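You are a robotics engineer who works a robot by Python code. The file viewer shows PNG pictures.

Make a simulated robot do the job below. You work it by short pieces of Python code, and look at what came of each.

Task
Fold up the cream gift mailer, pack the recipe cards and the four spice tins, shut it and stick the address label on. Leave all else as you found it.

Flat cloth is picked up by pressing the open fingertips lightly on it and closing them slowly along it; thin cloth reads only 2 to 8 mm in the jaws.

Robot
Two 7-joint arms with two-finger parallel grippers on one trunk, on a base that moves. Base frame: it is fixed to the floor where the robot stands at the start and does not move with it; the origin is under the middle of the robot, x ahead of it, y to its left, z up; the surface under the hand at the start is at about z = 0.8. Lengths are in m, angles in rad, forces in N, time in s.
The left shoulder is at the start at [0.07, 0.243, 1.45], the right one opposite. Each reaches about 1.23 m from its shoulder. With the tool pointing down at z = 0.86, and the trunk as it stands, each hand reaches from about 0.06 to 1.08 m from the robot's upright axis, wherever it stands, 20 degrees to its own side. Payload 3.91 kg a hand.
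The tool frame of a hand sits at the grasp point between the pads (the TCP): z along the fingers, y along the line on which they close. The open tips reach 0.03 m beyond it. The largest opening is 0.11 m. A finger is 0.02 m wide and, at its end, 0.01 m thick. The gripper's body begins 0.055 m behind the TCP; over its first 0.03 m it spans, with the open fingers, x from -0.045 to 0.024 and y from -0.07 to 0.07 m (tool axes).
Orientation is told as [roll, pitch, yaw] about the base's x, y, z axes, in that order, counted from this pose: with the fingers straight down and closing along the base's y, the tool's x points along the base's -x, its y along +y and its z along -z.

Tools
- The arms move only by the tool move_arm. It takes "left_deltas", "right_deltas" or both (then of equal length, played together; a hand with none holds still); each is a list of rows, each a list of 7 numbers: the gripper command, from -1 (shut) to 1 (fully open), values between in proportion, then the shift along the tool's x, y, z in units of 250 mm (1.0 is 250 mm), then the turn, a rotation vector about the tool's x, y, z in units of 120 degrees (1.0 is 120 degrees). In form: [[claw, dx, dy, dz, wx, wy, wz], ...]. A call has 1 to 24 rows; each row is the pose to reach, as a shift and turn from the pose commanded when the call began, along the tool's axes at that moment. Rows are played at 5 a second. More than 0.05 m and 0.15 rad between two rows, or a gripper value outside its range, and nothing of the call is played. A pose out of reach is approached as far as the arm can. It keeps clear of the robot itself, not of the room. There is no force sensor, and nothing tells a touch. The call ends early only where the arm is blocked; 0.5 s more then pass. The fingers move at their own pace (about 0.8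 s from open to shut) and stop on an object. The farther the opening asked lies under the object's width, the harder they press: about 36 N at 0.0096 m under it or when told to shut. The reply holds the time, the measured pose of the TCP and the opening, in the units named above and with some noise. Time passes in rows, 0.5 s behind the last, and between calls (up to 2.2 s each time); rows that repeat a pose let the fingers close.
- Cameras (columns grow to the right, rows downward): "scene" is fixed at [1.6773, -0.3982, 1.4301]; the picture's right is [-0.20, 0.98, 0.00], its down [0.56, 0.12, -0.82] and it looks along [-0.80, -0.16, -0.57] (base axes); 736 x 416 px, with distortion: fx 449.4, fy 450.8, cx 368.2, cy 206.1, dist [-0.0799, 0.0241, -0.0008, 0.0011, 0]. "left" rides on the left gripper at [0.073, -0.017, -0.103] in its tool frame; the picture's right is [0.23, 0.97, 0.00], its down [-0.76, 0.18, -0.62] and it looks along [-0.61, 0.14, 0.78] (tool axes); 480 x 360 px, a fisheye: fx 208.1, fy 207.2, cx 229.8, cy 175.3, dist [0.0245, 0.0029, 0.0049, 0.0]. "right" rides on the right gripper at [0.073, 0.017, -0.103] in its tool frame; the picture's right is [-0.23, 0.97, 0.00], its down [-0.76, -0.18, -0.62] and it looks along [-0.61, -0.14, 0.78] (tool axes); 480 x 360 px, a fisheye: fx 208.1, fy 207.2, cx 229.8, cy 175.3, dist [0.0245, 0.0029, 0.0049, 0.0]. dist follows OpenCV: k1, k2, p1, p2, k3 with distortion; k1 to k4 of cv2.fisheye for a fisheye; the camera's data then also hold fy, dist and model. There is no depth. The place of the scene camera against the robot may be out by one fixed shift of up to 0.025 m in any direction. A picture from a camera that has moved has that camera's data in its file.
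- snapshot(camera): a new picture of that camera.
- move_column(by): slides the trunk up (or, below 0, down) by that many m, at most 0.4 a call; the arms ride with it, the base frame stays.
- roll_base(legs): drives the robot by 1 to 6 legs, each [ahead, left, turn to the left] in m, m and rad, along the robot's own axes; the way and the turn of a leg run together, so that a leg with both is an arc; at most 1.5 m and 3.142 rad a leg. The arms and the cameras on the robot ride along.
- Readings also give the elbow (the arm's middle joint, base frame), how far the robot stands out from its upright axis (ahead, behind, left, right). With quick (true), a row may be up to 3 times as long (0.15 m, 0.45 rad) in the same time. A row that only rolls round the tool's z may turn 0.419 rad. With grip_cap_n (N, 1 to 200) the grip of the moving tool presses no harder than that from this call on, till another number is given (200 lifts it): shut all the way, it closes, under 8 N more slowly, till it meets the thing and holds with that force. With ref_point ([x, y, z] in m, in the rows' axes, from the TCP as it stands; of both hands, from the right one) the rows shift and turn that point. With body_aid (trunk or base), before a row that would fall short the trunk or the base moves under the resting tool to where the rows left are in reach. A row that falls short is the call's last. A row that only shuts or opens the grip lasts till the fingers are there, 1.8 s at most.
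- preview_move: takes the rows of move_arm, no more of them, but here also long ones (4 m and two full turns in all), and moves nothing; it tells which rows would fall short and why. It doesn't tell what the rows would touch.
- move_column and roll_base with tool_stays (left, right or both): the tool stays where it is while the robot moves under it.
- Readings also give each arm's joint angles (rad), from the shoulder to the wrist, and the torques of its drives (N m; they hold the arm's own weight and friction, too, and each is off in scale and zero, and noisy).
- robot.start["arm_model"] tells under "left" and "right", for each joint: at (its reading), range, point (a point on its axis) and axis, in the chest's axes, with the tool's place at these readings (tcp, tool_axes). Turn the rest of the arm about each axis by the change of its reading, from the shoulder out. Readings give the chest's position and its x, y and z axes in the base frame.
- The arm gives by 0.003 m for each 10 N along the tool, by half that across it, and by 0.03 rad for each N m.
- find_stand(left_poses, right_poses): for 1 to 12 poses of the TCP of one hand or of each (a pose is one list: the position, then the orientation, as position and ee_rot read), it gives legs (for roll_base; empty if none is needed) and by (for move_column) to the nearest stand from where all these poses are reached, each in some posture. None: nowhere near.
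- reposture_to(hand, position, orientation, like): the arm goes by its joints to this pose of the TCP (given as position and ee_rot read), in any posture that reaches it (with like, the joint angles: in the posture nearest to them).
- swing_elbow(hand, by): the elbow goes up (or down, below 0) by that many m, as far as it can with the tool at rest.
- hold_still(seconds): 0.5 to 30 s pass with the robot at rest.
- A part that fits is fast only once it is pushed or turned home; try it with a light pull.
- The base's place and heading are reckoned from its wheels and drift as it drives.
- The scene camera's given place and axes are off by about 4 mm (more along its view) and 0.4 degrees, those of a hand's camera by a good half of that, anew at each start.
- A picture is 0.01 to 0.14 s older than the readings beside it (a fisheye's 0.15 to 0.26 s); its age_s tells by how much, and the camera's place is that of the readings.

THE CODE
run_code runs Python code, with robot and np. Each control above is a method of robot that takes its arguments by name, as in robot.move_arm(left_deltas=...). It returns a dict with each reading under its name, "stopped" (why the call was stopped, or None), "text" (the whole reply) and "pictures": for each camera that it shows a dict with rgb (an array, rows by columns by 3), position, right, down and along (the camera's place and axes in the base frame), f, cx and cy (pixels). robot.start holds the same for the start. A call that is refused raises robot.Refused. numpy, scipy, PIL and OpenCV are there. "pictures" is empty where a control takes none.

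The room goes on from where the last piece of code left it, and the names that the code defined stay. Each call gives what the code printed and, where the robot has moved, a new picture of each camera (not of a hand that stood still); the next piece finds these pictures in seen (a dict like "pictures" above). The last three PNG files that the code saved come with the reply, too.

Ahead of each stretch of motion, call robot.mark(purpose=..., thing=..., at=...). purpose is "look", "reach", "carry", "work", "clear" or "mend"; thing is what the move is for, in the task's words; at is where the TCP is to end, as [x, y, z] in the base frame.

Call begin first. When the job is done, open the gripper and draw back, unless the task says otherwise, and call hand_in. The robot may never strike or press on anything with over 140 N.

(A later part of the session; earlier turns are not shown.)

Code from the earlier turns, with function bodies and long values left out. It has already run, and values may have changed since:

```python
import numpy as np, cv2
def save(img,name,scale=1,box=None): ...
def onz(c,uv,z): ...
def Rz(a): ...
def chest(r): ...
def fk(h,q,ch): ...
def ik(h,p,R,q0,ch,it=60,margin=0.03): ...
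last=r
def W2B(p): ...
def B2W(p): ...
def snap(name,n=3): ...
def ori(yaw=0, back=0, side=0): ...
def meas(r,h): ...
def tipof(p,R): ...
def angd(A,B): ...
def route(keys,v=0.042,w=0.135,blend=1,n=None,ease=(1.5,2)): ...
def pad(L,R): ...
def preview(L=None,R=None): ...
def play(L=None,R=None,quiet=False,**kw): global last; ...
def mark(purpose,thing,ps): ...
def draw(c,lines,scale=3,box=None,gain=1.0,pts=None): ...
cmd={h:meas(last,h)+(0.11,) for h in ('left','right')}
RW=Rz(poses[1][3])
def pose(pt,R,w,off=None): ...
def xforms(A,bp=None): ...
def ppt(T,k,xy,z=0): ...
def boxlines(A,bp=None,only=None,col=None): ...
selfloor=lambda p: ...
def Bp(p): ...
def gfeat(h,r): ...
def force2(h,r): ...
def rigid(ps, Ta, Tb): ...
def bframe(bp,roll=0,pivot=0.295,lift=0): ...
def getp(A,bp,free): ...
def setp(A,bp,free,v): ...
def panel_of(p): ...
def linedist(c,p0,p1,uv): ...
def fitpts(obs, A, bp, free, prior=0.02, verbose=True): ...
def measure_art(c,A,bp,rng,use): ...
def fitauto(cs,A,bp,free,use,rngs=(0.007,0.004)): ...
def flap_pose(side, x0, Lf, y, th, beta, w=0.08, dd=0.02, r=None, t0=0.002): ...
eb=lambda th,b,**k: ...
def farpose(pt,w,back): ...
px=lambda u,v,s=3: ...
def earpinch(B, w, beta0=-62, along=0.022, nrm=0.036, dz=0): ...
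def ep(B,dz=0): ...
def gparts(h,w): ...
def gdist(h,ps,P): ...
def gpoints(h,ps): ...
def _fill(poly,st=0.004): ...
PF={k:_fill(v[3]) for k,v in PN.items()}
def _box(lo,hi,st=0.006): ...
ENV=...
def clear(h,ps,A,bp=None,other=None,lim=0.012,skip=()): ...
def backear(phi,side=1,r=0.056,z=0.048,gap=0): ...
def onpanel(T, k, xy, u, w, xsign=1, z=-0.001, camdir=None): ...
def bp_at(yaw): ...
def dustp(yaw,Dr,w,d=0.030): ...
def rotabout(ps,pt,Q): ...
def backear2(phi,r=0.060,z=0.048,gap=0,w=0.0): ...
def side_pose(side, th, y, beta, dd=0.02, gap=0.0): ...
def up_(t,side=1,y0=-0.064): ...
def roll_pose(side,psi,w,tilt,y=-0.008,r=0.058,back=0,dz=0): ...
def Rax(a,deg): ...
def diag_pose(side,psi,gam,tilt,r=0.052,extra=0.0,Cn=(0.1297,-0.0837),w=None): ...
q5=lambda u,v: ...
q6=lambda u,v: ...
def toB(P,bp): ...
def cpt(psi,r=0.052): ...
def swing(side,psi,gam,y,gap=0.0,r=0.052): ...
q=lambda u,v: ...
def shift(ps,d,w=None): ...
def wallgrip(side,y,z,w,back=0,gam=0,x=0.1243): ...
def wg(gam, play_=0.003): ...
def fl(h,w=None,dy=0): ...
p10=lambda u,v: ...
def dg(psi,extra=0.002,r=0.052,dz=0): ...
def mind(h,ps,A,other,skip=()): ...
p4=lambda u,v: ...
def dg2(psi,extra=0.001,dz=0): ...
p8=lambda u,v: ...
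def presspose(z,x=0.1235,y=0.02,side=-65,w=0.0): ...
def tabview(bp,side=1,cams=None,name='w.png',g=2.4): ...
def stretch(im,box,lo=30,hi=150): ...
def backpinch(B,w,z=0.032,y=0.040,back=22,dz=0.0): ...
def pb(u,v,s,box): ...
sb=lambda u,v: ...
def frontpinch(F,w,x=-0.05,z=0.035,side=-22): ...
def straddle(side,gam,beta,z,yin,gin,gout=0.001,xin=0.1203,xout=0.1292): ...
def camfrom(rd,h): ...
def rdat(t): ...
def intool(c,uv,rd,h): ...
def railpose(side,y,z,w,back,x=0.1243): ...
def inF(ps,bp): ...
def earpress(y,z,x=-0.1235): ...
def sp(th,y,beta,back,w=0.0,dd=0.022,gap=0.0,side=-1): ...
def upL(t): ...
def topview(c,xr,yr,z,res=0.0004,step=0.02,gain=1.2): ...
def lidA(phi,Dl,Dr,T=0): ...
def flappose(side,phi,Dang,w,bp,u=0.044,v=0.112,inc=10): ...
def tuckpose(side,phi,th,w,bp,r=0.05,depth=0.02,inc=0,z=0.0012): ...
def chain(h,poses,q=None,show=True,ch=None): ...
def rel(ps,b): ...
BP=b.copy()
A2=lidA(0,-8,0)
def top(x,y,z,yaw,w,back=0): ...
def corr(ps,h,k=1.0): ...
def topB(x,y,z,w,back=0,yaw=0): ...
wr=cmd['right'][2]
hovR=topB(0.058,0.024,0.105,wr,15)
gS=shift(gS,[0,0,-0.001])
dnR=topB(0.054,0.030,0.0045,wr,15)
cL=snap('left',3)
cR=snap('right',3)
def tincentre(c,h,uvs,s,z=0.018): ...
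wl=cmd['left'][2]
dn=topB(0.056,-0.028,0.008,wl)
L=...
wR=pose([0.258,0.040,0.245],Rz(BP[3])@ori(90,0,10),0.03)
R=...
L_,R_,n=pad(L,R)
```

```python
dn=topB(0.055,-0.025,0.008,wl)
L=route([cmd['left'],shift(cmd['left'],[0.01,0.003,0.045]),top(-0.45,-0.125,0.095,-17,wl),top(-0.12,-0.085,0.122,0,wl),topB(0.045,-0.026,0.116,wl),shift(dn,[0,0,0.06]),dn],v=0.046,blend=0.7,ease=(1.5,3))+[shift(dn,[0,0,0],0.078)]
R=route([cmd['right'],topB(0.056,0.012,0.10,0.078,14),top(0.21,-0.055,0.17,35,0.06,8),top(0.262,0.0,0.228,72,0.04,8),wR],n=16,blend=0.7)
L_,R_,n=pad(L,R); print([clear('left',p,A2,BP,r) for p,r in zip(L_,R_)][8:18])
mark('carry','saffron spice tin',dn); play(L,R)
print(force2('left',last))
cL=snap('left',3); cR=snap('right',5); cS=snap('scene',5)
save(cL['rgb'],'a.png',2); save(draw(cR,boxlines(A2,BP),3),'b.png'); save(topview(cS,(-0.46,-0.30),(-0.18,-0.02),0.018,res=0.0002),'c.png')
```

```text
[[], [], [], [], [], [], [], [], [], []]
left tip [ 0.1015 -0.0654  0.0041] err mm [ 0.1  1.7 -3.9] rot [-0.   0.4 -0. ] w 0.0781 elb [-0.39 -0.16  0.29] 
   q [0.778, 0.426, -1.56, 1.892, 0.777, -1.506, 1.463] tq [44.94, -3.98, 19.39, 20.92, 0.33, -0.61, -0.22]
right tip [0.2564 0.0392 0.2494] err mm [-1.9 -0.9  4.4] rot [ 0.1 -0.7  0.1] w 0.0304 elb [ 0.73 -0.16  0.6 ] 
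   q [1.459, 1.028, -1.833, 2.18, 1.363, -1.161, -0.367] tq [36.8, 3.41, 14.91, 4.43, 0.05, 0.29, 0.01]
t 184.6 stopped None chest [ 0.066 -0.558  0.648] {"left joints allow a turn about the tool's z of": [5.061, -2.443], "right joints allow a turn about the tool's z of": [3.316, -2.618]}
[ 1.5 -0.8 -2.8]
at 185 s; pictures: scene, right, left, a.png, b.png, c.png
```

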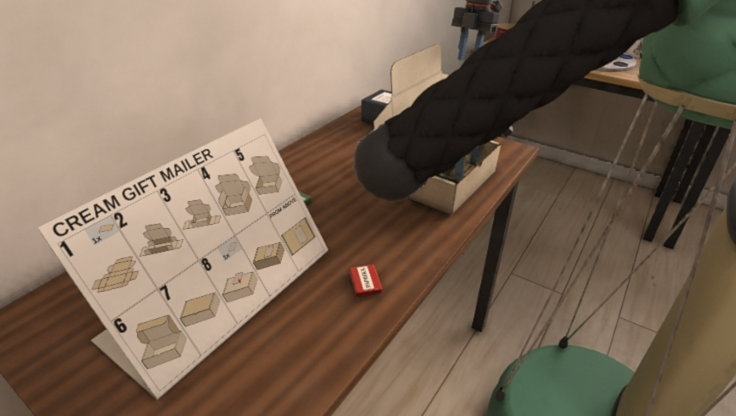

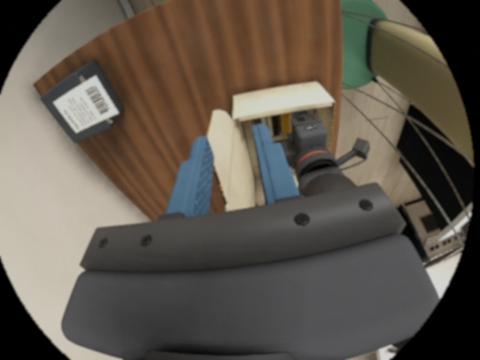

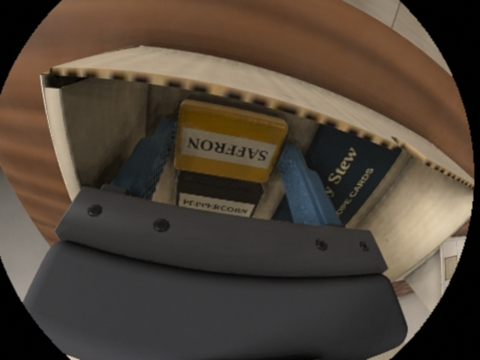

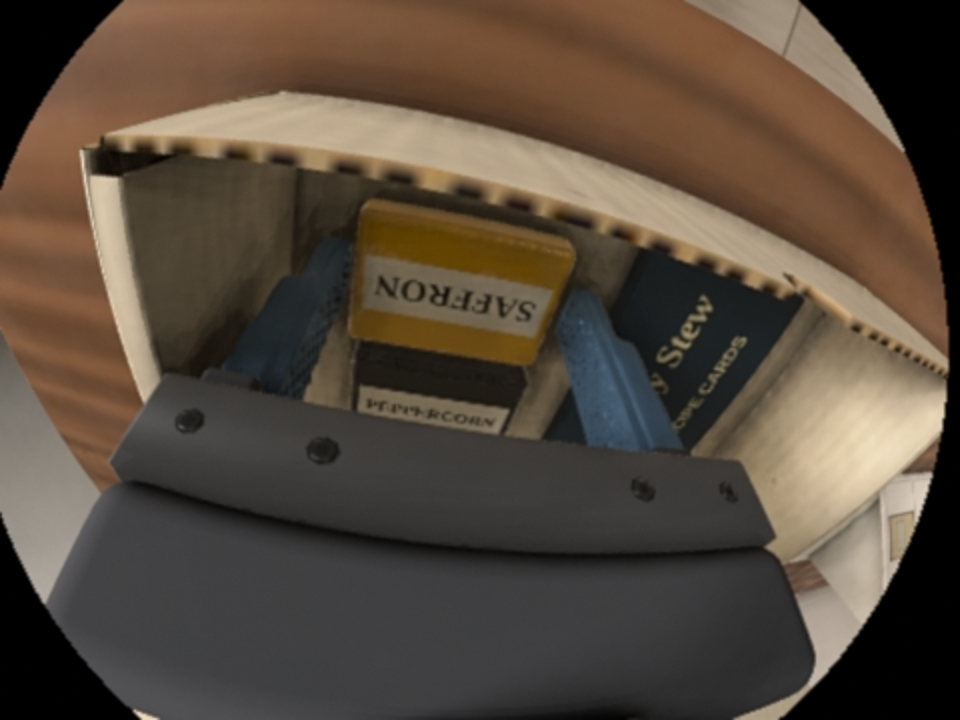

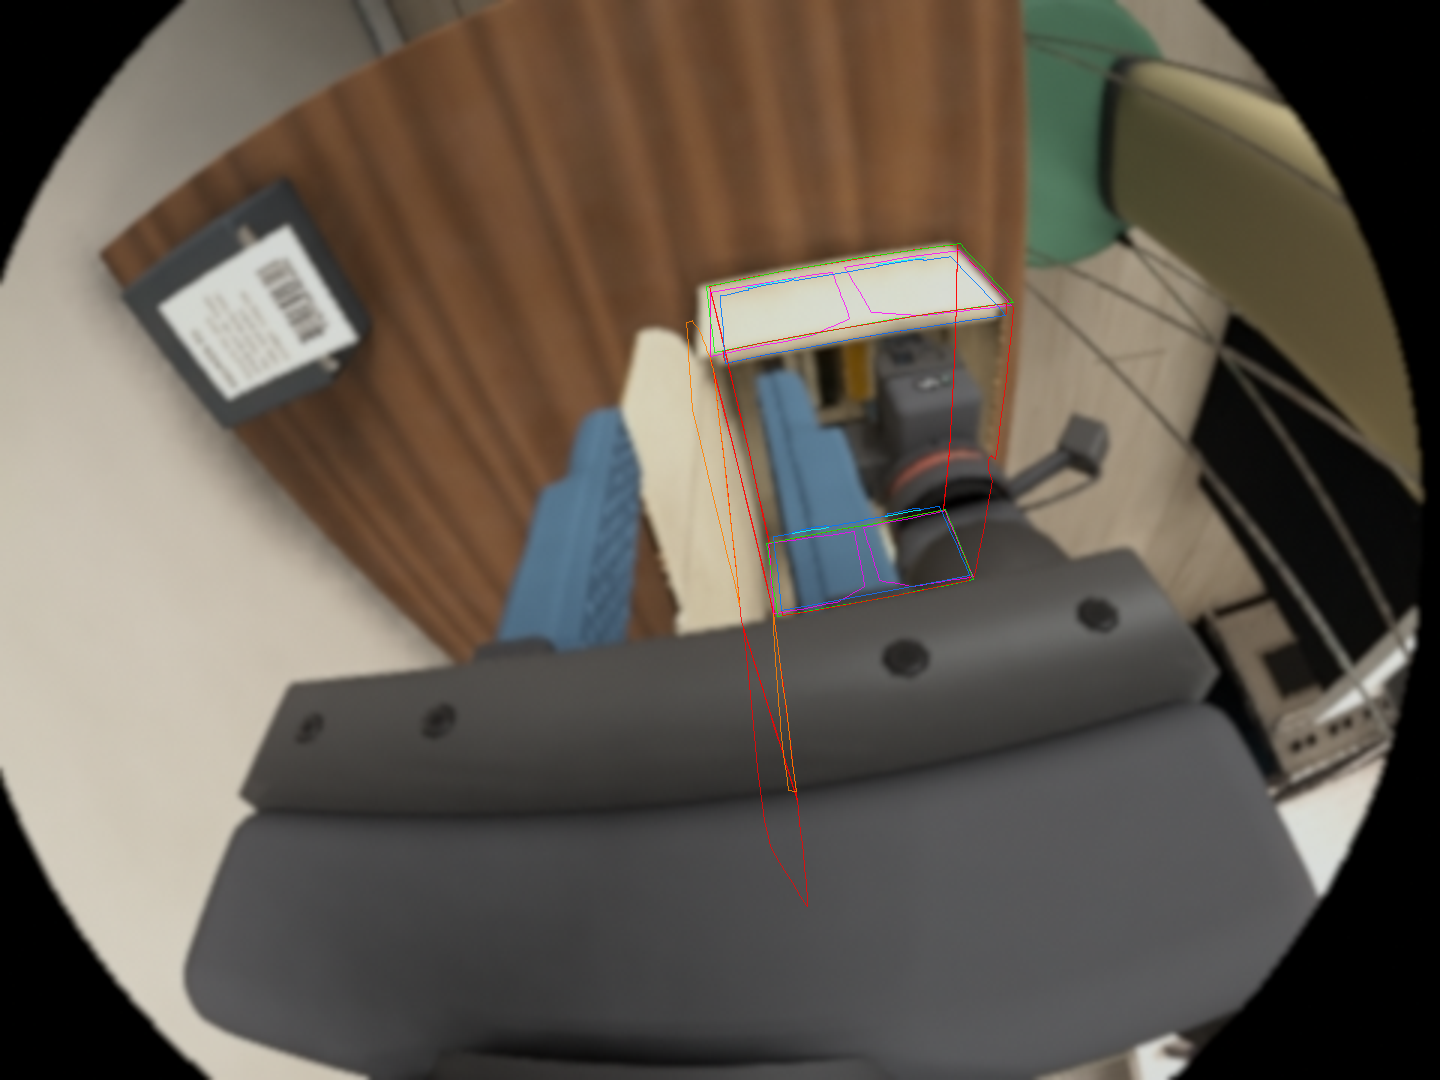

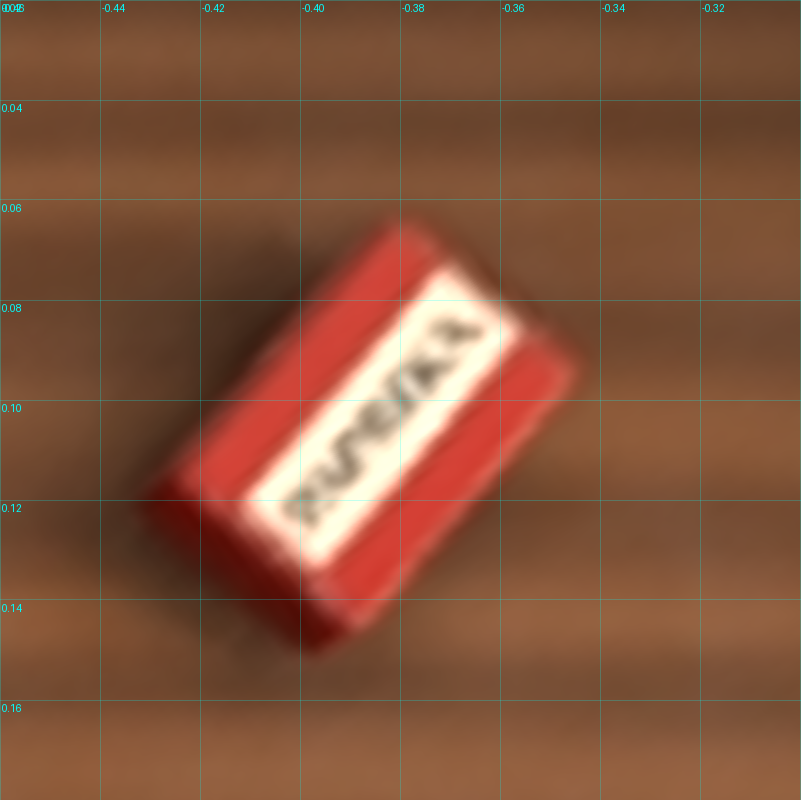

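```python
cR_top=cR
gP=shift(top(-0.382,-0.101,0.005,50,0.094),[0.001,0.001,-0.001])
L=route([cmd['left'],topB(0.053,-0.026,0.100,0.078),top(0.03,-0.075,0.122,6,0.085),top(-0.22,-0.095,0.118,35,0.096),shift(gP,[0.012,0,0.05],0.096),gP],v=0.046,blend=0.7)+[shift(gP,[0,0,0],0.075),shift(gP,[0,0,0],0.060)]
print(len(L),[clear('left',p,A2,BP,cmd['right']) for p in L]); preview(L)
mark('reach','paprika spice tin',gP); play(L)
cL=snap('left',3); save(cL['rgb'],'a.png',2)
```

```text
18 [['tr/fin- 9', 'Ir/fin- 9'], [], [], [], [], [], [], [], [], [], [], [], [], [], [], ['table 4'], ['table 4'], ['table 4']]
every row is in reach
left tip [-0.3831 -0.1033  0.0042] err mm [-2.  -3.2  0.2] rot [-0.2  0.3  0. ] w 0.0688 elb [-0.69 -0.41  0.48] 
   q [0.578, 1.244, -1.346, 2.023, 0.925, -1.084, 1.737] tq [27.2, 20.31, 18.18, 15.63, 0.43, -0.52, -0.31]
right tip [0.254  0.0407 0.2493] err mm [-4.4  0.7  4.3] rot [ 0.1 -0.7  0.1] w 0.0304 elb [ 0.73 -0.16  0.6 ] 
   q [1.457, 1.028, -1.833, 2.175, 1.365, -1.157, -0.374] tq [36.08, 3.45, 15.19, 4.27, 0.17, 0.35, 0.05]
t 189.0 stopped None chest [ 0.062 -0.56   0.649] {"left joints allow a turn about the tool's z of": [4.887, -1.396]}
at 189 s; pictures: scene, left, a.png
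```

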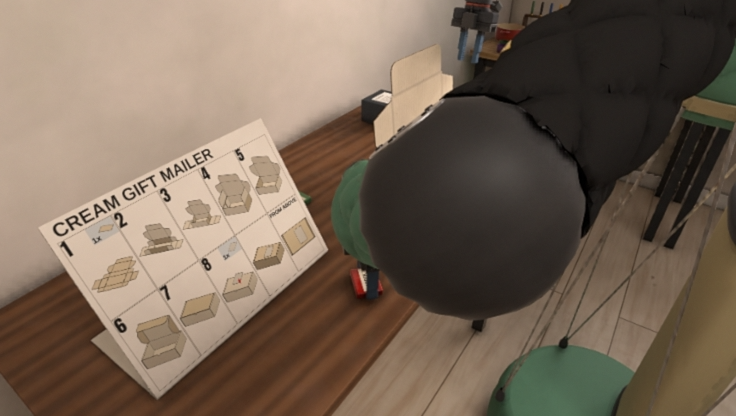

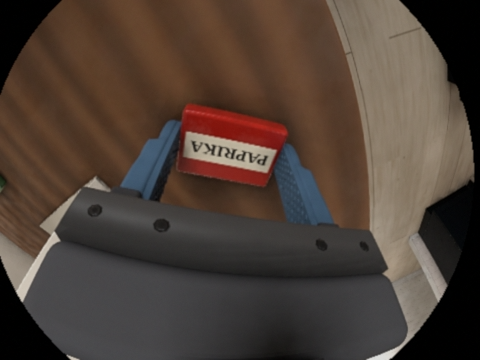

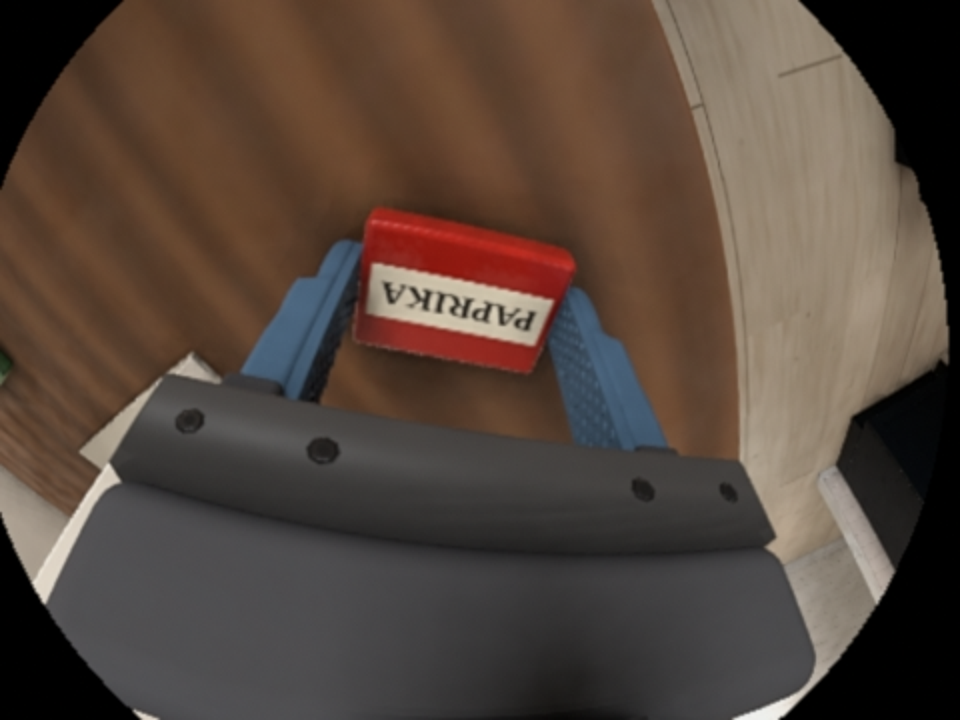

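```python
print(tincentre(cL,'left',[(370,263),(556,300),(538,346),(364,314)],2,z=0.016))
wl=cmd['left'][2]
dn=topB(-0.050,-0.029,0.0115,wl)
L=route([cmd['left'],shift(cmd['left'],[0.012,0.002,0.05]),top(-0.25,-0.095,0.11,25,wl),topB(-0.075,-0.03,0.118,wl),shift(dn,[0,0,0.06]),dn],v=0.046,blend=0.7,ease=(1.5,3))+[shift(dn,[0,0,0],0.078)]
print(len(L),[round(float(tipof(p[0],p[1])[2]),3) for p in L],[clear('left',p,A2,BP) for p in L])
mark('carry','paprika spice tin',dn); play(L)
cL=snap('left',3); cS=snap('scene',8); save(cL['rgb'],'a.png',2)
save(topview(cS,(-0.36,-0.18),(0.12,0.28),0.016,res=0.0002,gain=1.6),'c.png')
```

```text
[0.0003 0.0003 0.0162]
15 [0.019, 0.055, 0.073, 0.09, 0.106, 0.111, 0.113, 0.115, 0.116, 0.114, 0.078, 0.041, 0.019, 0.011, 0.011] [[], [], [], [], [], [], [], [], [], [], [], [], [], ['floor/tip+ 9', 'table 11'], ['floor/tip+ 9', 'table 11']]
left tip [-0.0032 -0.0744  0.0115] err mm [ 0.2 -1.5 -0. ] rot [-0.2  0.2  0. ] w 0.0776 elb [-0.48 -0.21  0.31] 
   q [0.74, 0.62, -1.51, 2.005, 0.775, -1.473, 1.375] tq [42.29, 2.4, 18.84, 16.74, -0.08, -0.42, -0.13]
right tip [0.257  0.04   0.2478] err mm [-1.3  0.   2.8] rot [ 0.1 -0.6  0.1] w 0.0304 elb [ 0.73 -0.16  0.6 ] 
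   q [1.457, 1.028, -1.833, 2.176, 1.363, -1.157, -0.37] tq [36.88, 2.78, 14.96, 5.16, 0.09, 0.28, 0.05]
t 192.4 stopped None chest [ 0.064 -0.558  0.648] {"left joints allow a turn about the tool's z of": [4.887, -2.793]}
at 192 s; pictures: scene, left, a.png, c.png
```

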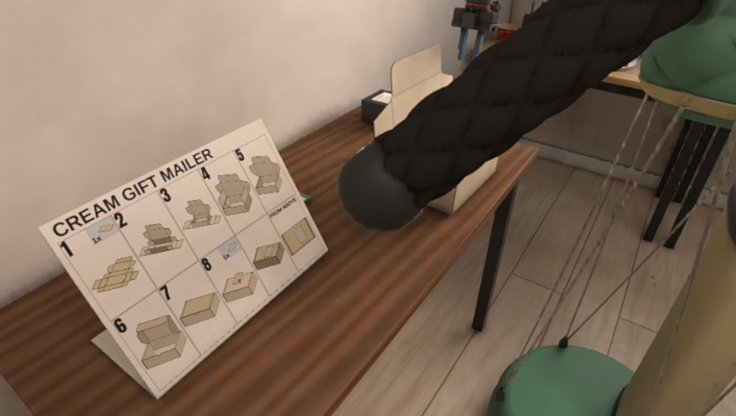

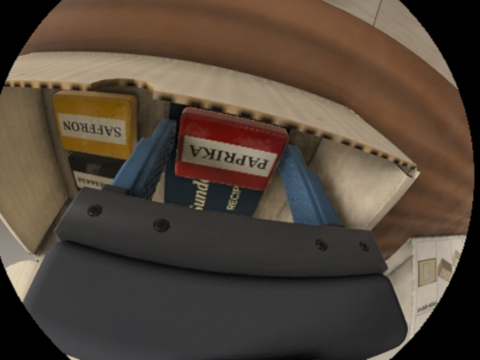

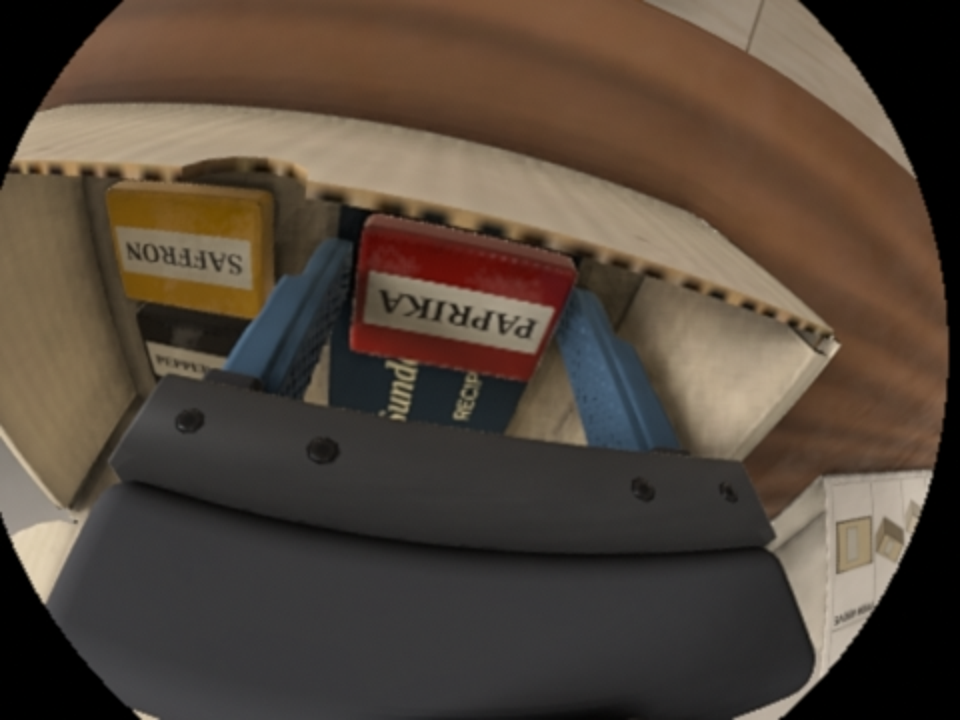

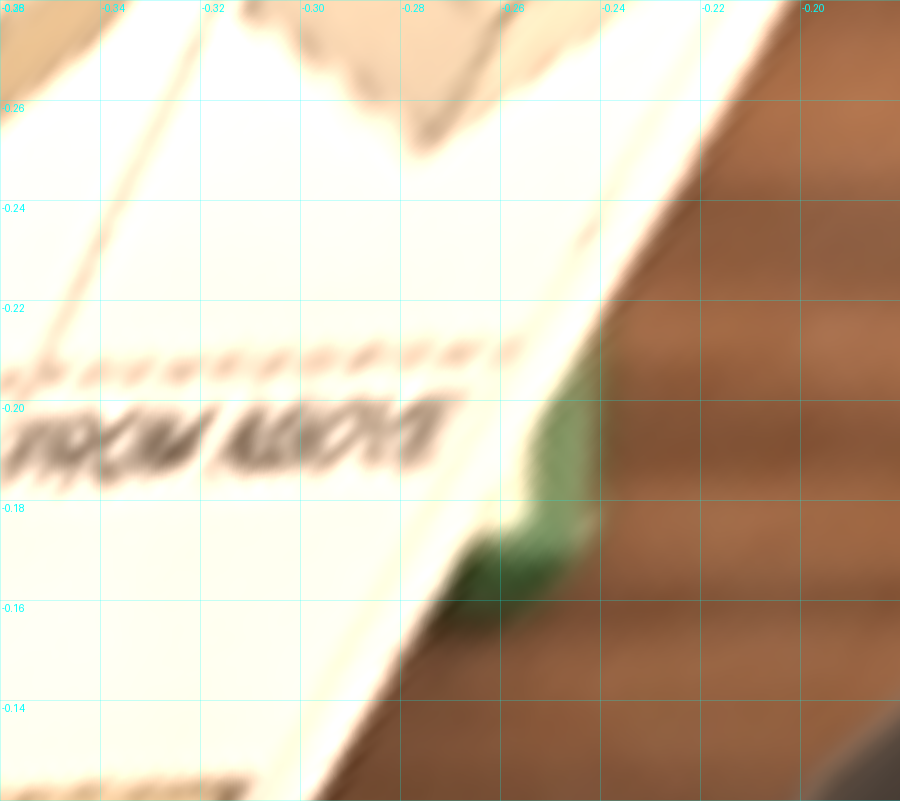

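```python
def armclear(h,poses,A,bp,q=None):
    ch=chest(last); q=np.array(last[h+'_joint angles']) if q is None else q; T=xforms(A,bp); out=[]
    O=dict(ENV); O['box']=np.vstack([ppt(T,k,PF[k]) for k in ('lid','T','Dl','Dr','F','Sl','Sr')])
    for ps in poses:
        q,e=ik(h,W2B(ps[0]),RW@ps[1],q,ch); P=B2W(fk(h,q,ch)[2]); a,b=P[3],P[5]; d={}
        for k,X in O.items():
            t=np.clip((X-a)@(b-a)/((b-a)@(b-a)),0,1); d[k]=np.linalg.norm(X-a-t[:,None]*(b-a),axis=1).min()
        k=min(d,key=d.get); out.append('%s %.0f'%(k,d[k]*1000)+('' if e<1e-3 else ' IK%.3f'%e))
    return out,q
A2=lidA(-3,-8,-10)
pg=top(-0.255,0.200,0.075,89,0.097,15)
L=route([cmd['left'],topB(-0.052,-0.029,0.10,0.078),top(-0.08,-0.07,0.128,10,0.08),top(-0.225,-0.04,0.15,42,0.085,4),top(-0.255,0.07,0.15,62,0.09,8),top(-0.255,0.17,0.125,82,0.095,13),pg],v=0.044,blend=0.8)
print(len(L),[clear('left',p,A2,BP) for p in L]); print(armclear('left',L+[top(-0.265,0.205,0.005,89,0.097,15)],A2,BP)); preview(L)
print(clear('left',top(-0.265,0.205,0.005,89,0.097,15),A2,BP))
```

```text
17 [[], [], [], [], [], [], [], [], [], [], [], [], [], [], [], [], []]
(['box 123', 'box 125', 'box 127', 'box 126', 'box 131', 'box 139', 'box 154', 'box 172', 'box 189', 'box 181', 'box 174', 'box 173', 'box 168', 'board 157', 'board 135', 'board 119', 'board 115', 'board 91'], array([ 0.8001,  0.6367, -1.207 ,  1.427 ,  0.7857, -1.5274,  2.2736]))
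every row is in reach
['table 2']
at 192 s; pictures: scene
```

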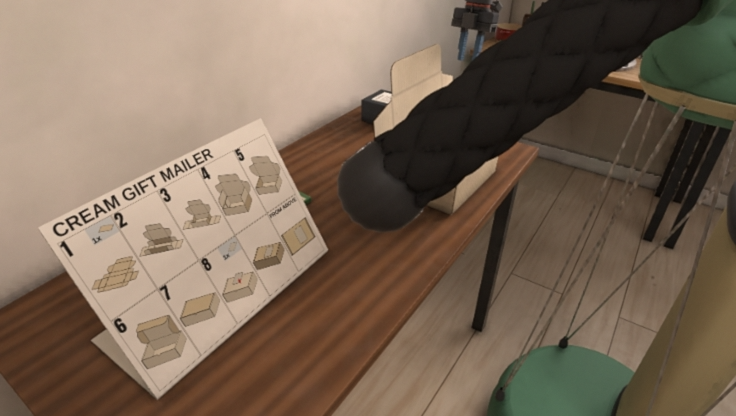

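```python
pg=top(-0.253,0.200,0.072,89,0.097,20)
L=route([cmd['left'],topB(-0.052,-0.029,0.10,0.078),top(-0.08,-0.07,0.128,10,0.08),top(-0.228,-0.04,0.15,42,0.085,4),top(-0.258,0.07,0.15,62,0.09,9),top(-0.256,0.17,0.125,82,0.095,17),pg],v=0.044,blend=0.8)
print(len(L),[clear('left',p,A2,BP,lim=0.025) for p in L])
mark('reach','green spice tin',pg); play(L)
cL=snap('left',5); save(cL['rgb'],'a.png',3)
save(topview(cL,(-0.40,-0.16),(0.10,0.30),0.016,res=0.0003,gain=1.5),'c.png')
```

```text
17 [['floor/tip+ 24', 'eFl/fin+ 19', 'Sl/fin+ 22', 'tl/fin+ 14', 'Il/fin+ 14'], ['eFl/fin+ 23', 'Sl/fin+ 23', 'tl/fin+ 16', 'Il/fin+ 16'], ['Sl/tip+ 24', 'tl/tip+ 21', 'Il/tip+ 21'], [], [], [], [], [], [], [], [], [], [], [], [], [], []]
left tip [-0.2535  0.1997  0.0702] err mm [-0.3 -0.3 -1.8] rot [-0.2  0.3 -0.1] w 0.0961 elb [-0.51 -0.18  0.36] 
   q [0.843, 0.667, -1.206, 1.567, 0.757, -1.693, 2.339] tq [55.16, 5.72, 22.2, 16.55, 0.05, -0.7, -0.32]
right tip [0.2567 0.0396 0.2483] err mm [-1.6 -0.5  3.3] rot [ 0.2 -0.6  0.1] w 0.0304 elb [ 0.73 -0.17  0.6 ] 
   q [1.459, 1.031, -1.833, 2.182, 1.361, -1.157, -0.368] tq [35.87, 2.95, 15.03, 4.36, 0.28, 0.39, -0.02]
t 196.3 stopped None chest [ 0.064 -0.556  0.649] {"left joints allow a turn about the tool's z of": [5.585, -1.571]}
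at 196 s; pictures: scene, left, a.png, c.png
```

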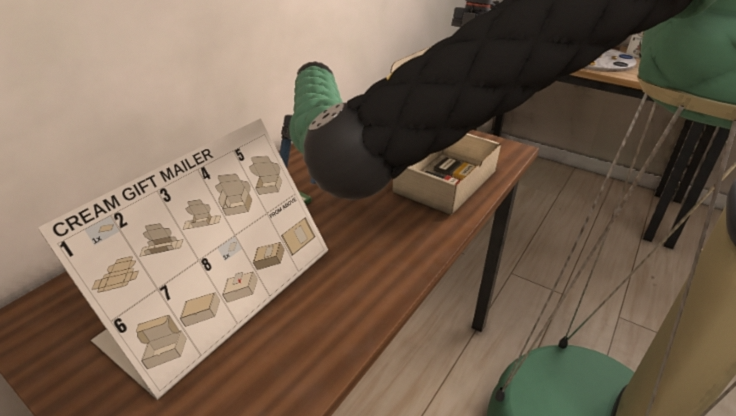

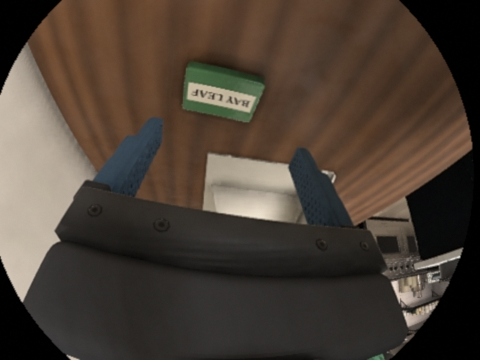

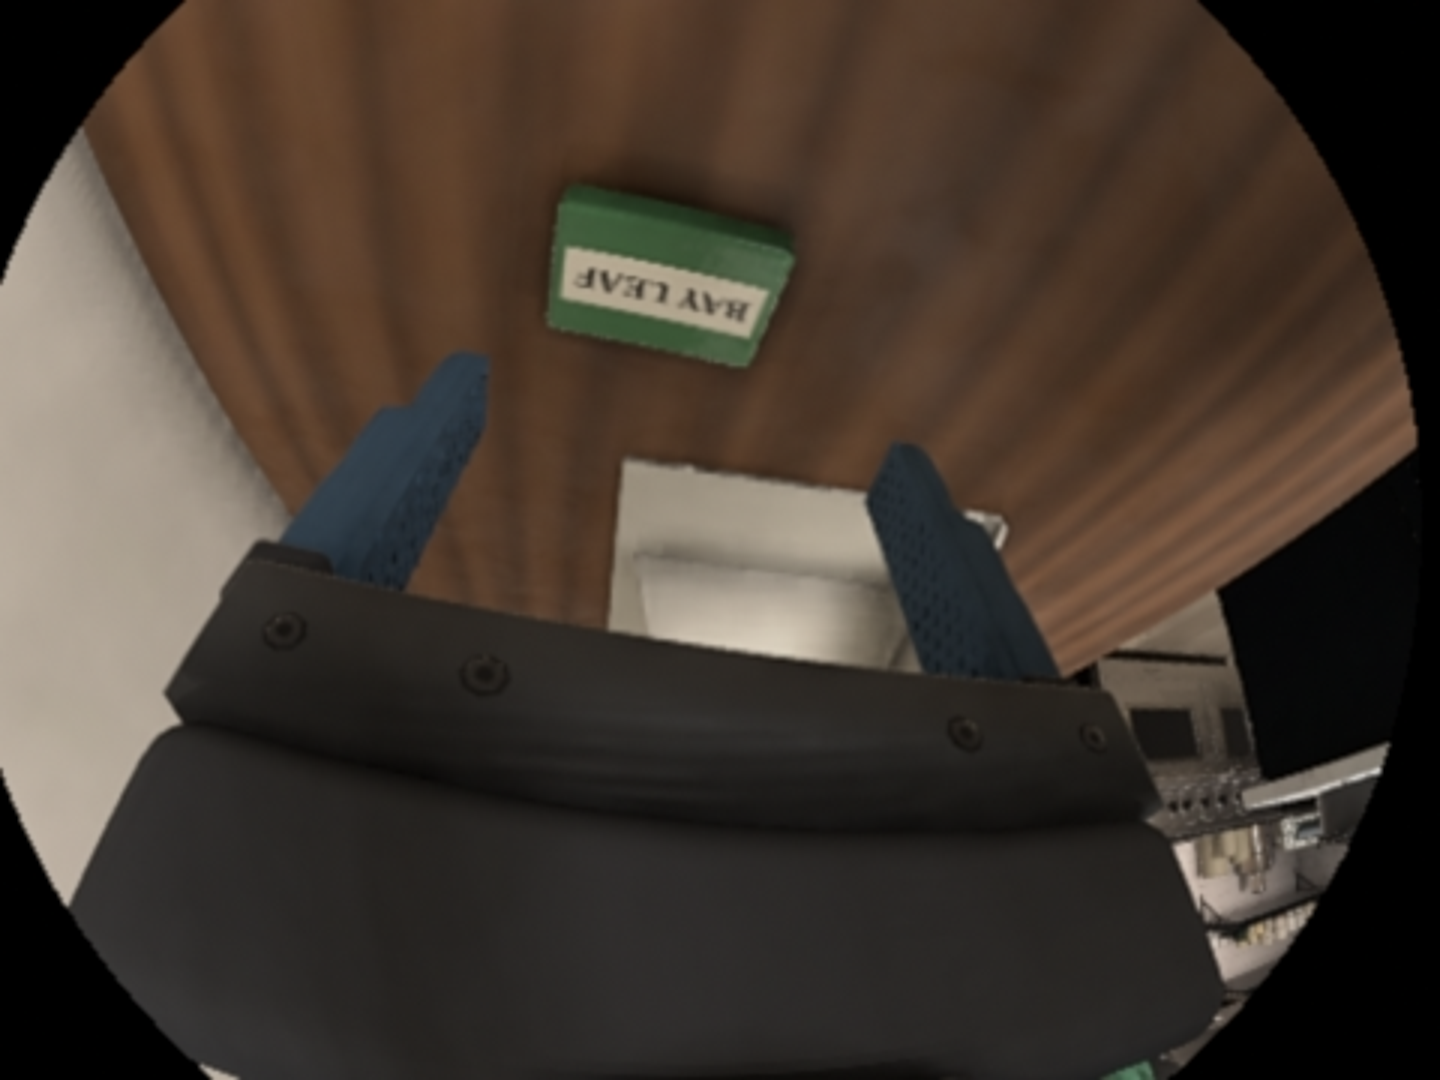

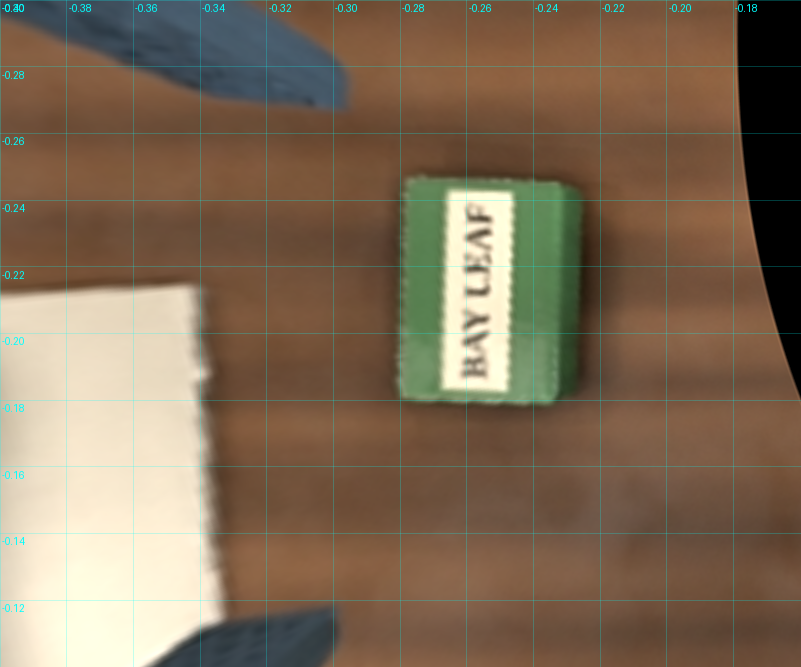

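```python
gG=shift(top(-0.262,0.2125,0.004,88.5,0.088,20),[0,0,0.0015])
L=route([cmd['left'],shift(gG,[0.004,0,0.03],0.092),gG],n=4,blend=0.5)+[shift(gG,[0,0,0],0.073),shift(gG,[0,0,0],0.060)]
print(armclear('left',L,A2,BP)[0])
mark('reach','green spice tin',gG); play(L)
print(force2('left',last))
cL=snap('left',3); save(cL['rgb'],'a.png',2)
```

```text
['board 121', 'board 110', 'board 103', 'board 101', 'board 101', 'board 101']
left tip [-0.2633  0.2114  0.0046] err mm [-1.2 -1.1 -0.9] rot [0.  0.1 0. ] w 0.0689 elb [-0.49 -0.18  0.35] 
   q [0.817, 0.627, -1.239, 1.438, 0.726, -1.578, 2.3] tq [56.27, 4.68, 20.71, 16.52, 0.11, -0.83, -0.27]
right tip [0.2568 0.0398 0.2481] err mm [-1.5 -0.2  3.1] rot [ 0.1 -0.6  0.1] w 0.0304 elb [ 0.73 -0.17  0.6 ] 
   q [1.459, 1.031, -1.833, 2.182, 1.361, -1.157, -0.368] tq [36.43, 3.36, 15.26, 4.24, 0.16, 0.33, -0.04]
t 198.5 stopped None chest [ 0.064 -0.556  0.648] {"left joints allow a turn about the tool's z of": [5.585, -1.571]}
[-1.5 -0.3 -0.5]
at 199 s; pictures: scene, left, a.png
```

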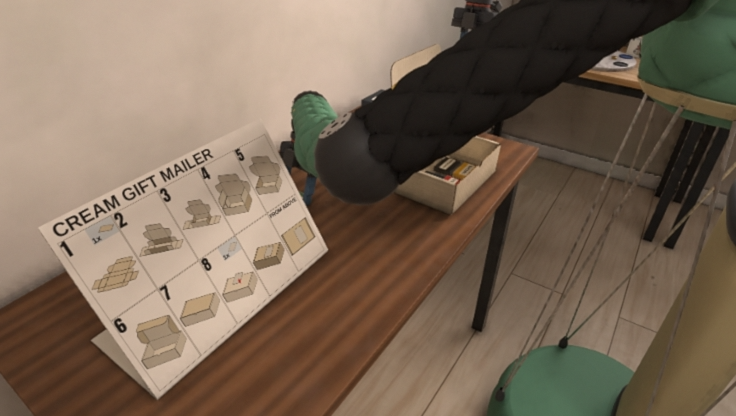

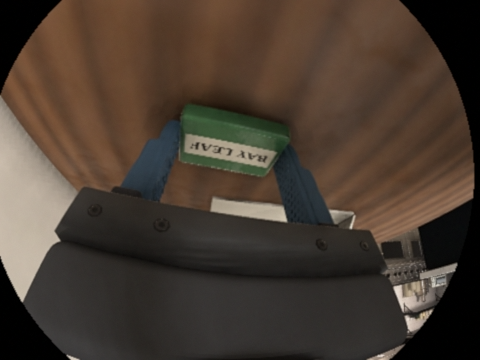

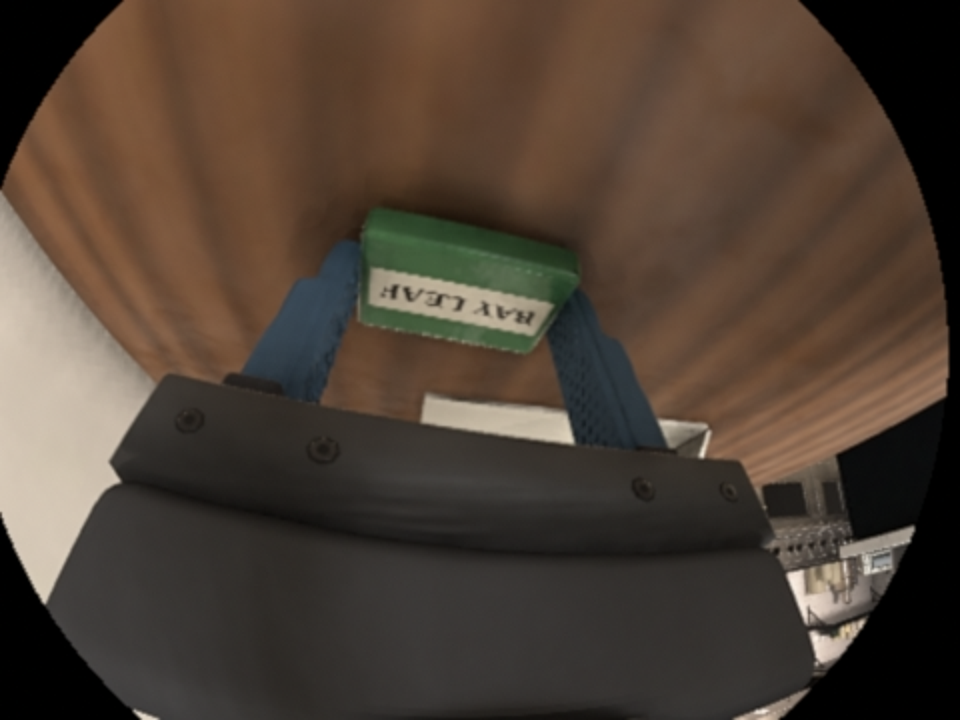

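```python
wl=cmd['left'][2]
dn=topB(-0.050,0.033,0.0105,wl,20)
L=route([cmd['left'],shift(cmd['left'],[0.004,-0.005,0.06]),top(-0.256,0.16,0.13,80,wl,17),top(-0.26,0.06,0.15,60,wl,10),top(-0.228,-0.045,0.148,40,wl,8),top(-0.08,-0.06,0.128,10,wl,14),topB(-0.052,0.022,0.112,wl,19),shift(dn,[0,-0.002,0.05]),dn],v=0.044,blend=0.8,ease=(1.5,3))+[shift(dn,[0,0,0],0.078)]
print(len(L),[clear('left',p,A2,BP,lim=0.02) for p in L]); print(armclear('left',L,A2,BP)[0]); preview(L)
mark('carry','green spice tin',dn); play(L)
print(force2('left',last))
cL=snap('left',3); cR=snap('right',6); cS=snap('scene',6); save(cL['rgb'],'a.png',2); save(cR['rgb'],'b.png',6,(130,60,370,240)); save(cS['rgb'],'c.png',6,(350,20,530,220))
```

```text
20 [['table 16'], [], [], [], [], [], [], [], [], [], [], [], [], [], [], [], [], ['floor/tip+ 12', 'Sl/rail 19', 'tl/rail 11', 'Il/rail 11', 'table 14'], ['floor/tip+ 5', 'F/cam 15', 'eFl/rail 17', 'Sl/rail 18', 'tl/rail 10', 'Il/rail 10', 'table 7'], ['floor/tip+ 5', 'F/cam 15', 'eFl/rail 17', 'eBl/fin+ 19', 'Sl/rail 18', 'tl/rail 10', 'Il/rail 10', 'table 7']]
['board 104', 'board 116', 'board 135', 'board 159', 'box 158', 'box 164', 'box 173', 'box 177', 'box 190', 'box 186', 'box 172', 'box 165', 'box 165', 'box 160', 'box 150', 'box 141', 'box 137', 'box 135', 'box 134', 'box 134']
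every row is in reach
left tip [-0.0041 -0.0121  0.0144] err mm [ 0.  -1.4  3.9] rot [ 0.1 -0.5 -0. ] w 0.0778 elb [-0.49 -0.21  0.31] 
   q [0.754, 0.627, -1.56, 2.011, 0.407, -1.382, 1.464] tq [34.81, 3.46, 13.77, 14.76, 0.74, -0.79, -0.37]
right tip [0.2569 0.0398 0.2478] err mm [-1.3 -0.3  2.8] rot [ 0.1 -0.6  0.1] w 0.0304 elb [ 0.73 -0.16  0.6 ] 
   q [1.457, 1.028, -1.833, 2.175, 1.365, -1.157, -0.372] tq [36.88, 3.37, 15.44, 4.97, 0.07, 0.3, 0.06]
t 203.0 stopped None chest [ 0.064 -0.559  0.648] {"left joints allow a turn about the tool's z of": [5.236, -2.618]}
[ 0.2 -2.  13.9]
at 203 s; pictures: scene, left, a.png, b.png, c.png
```

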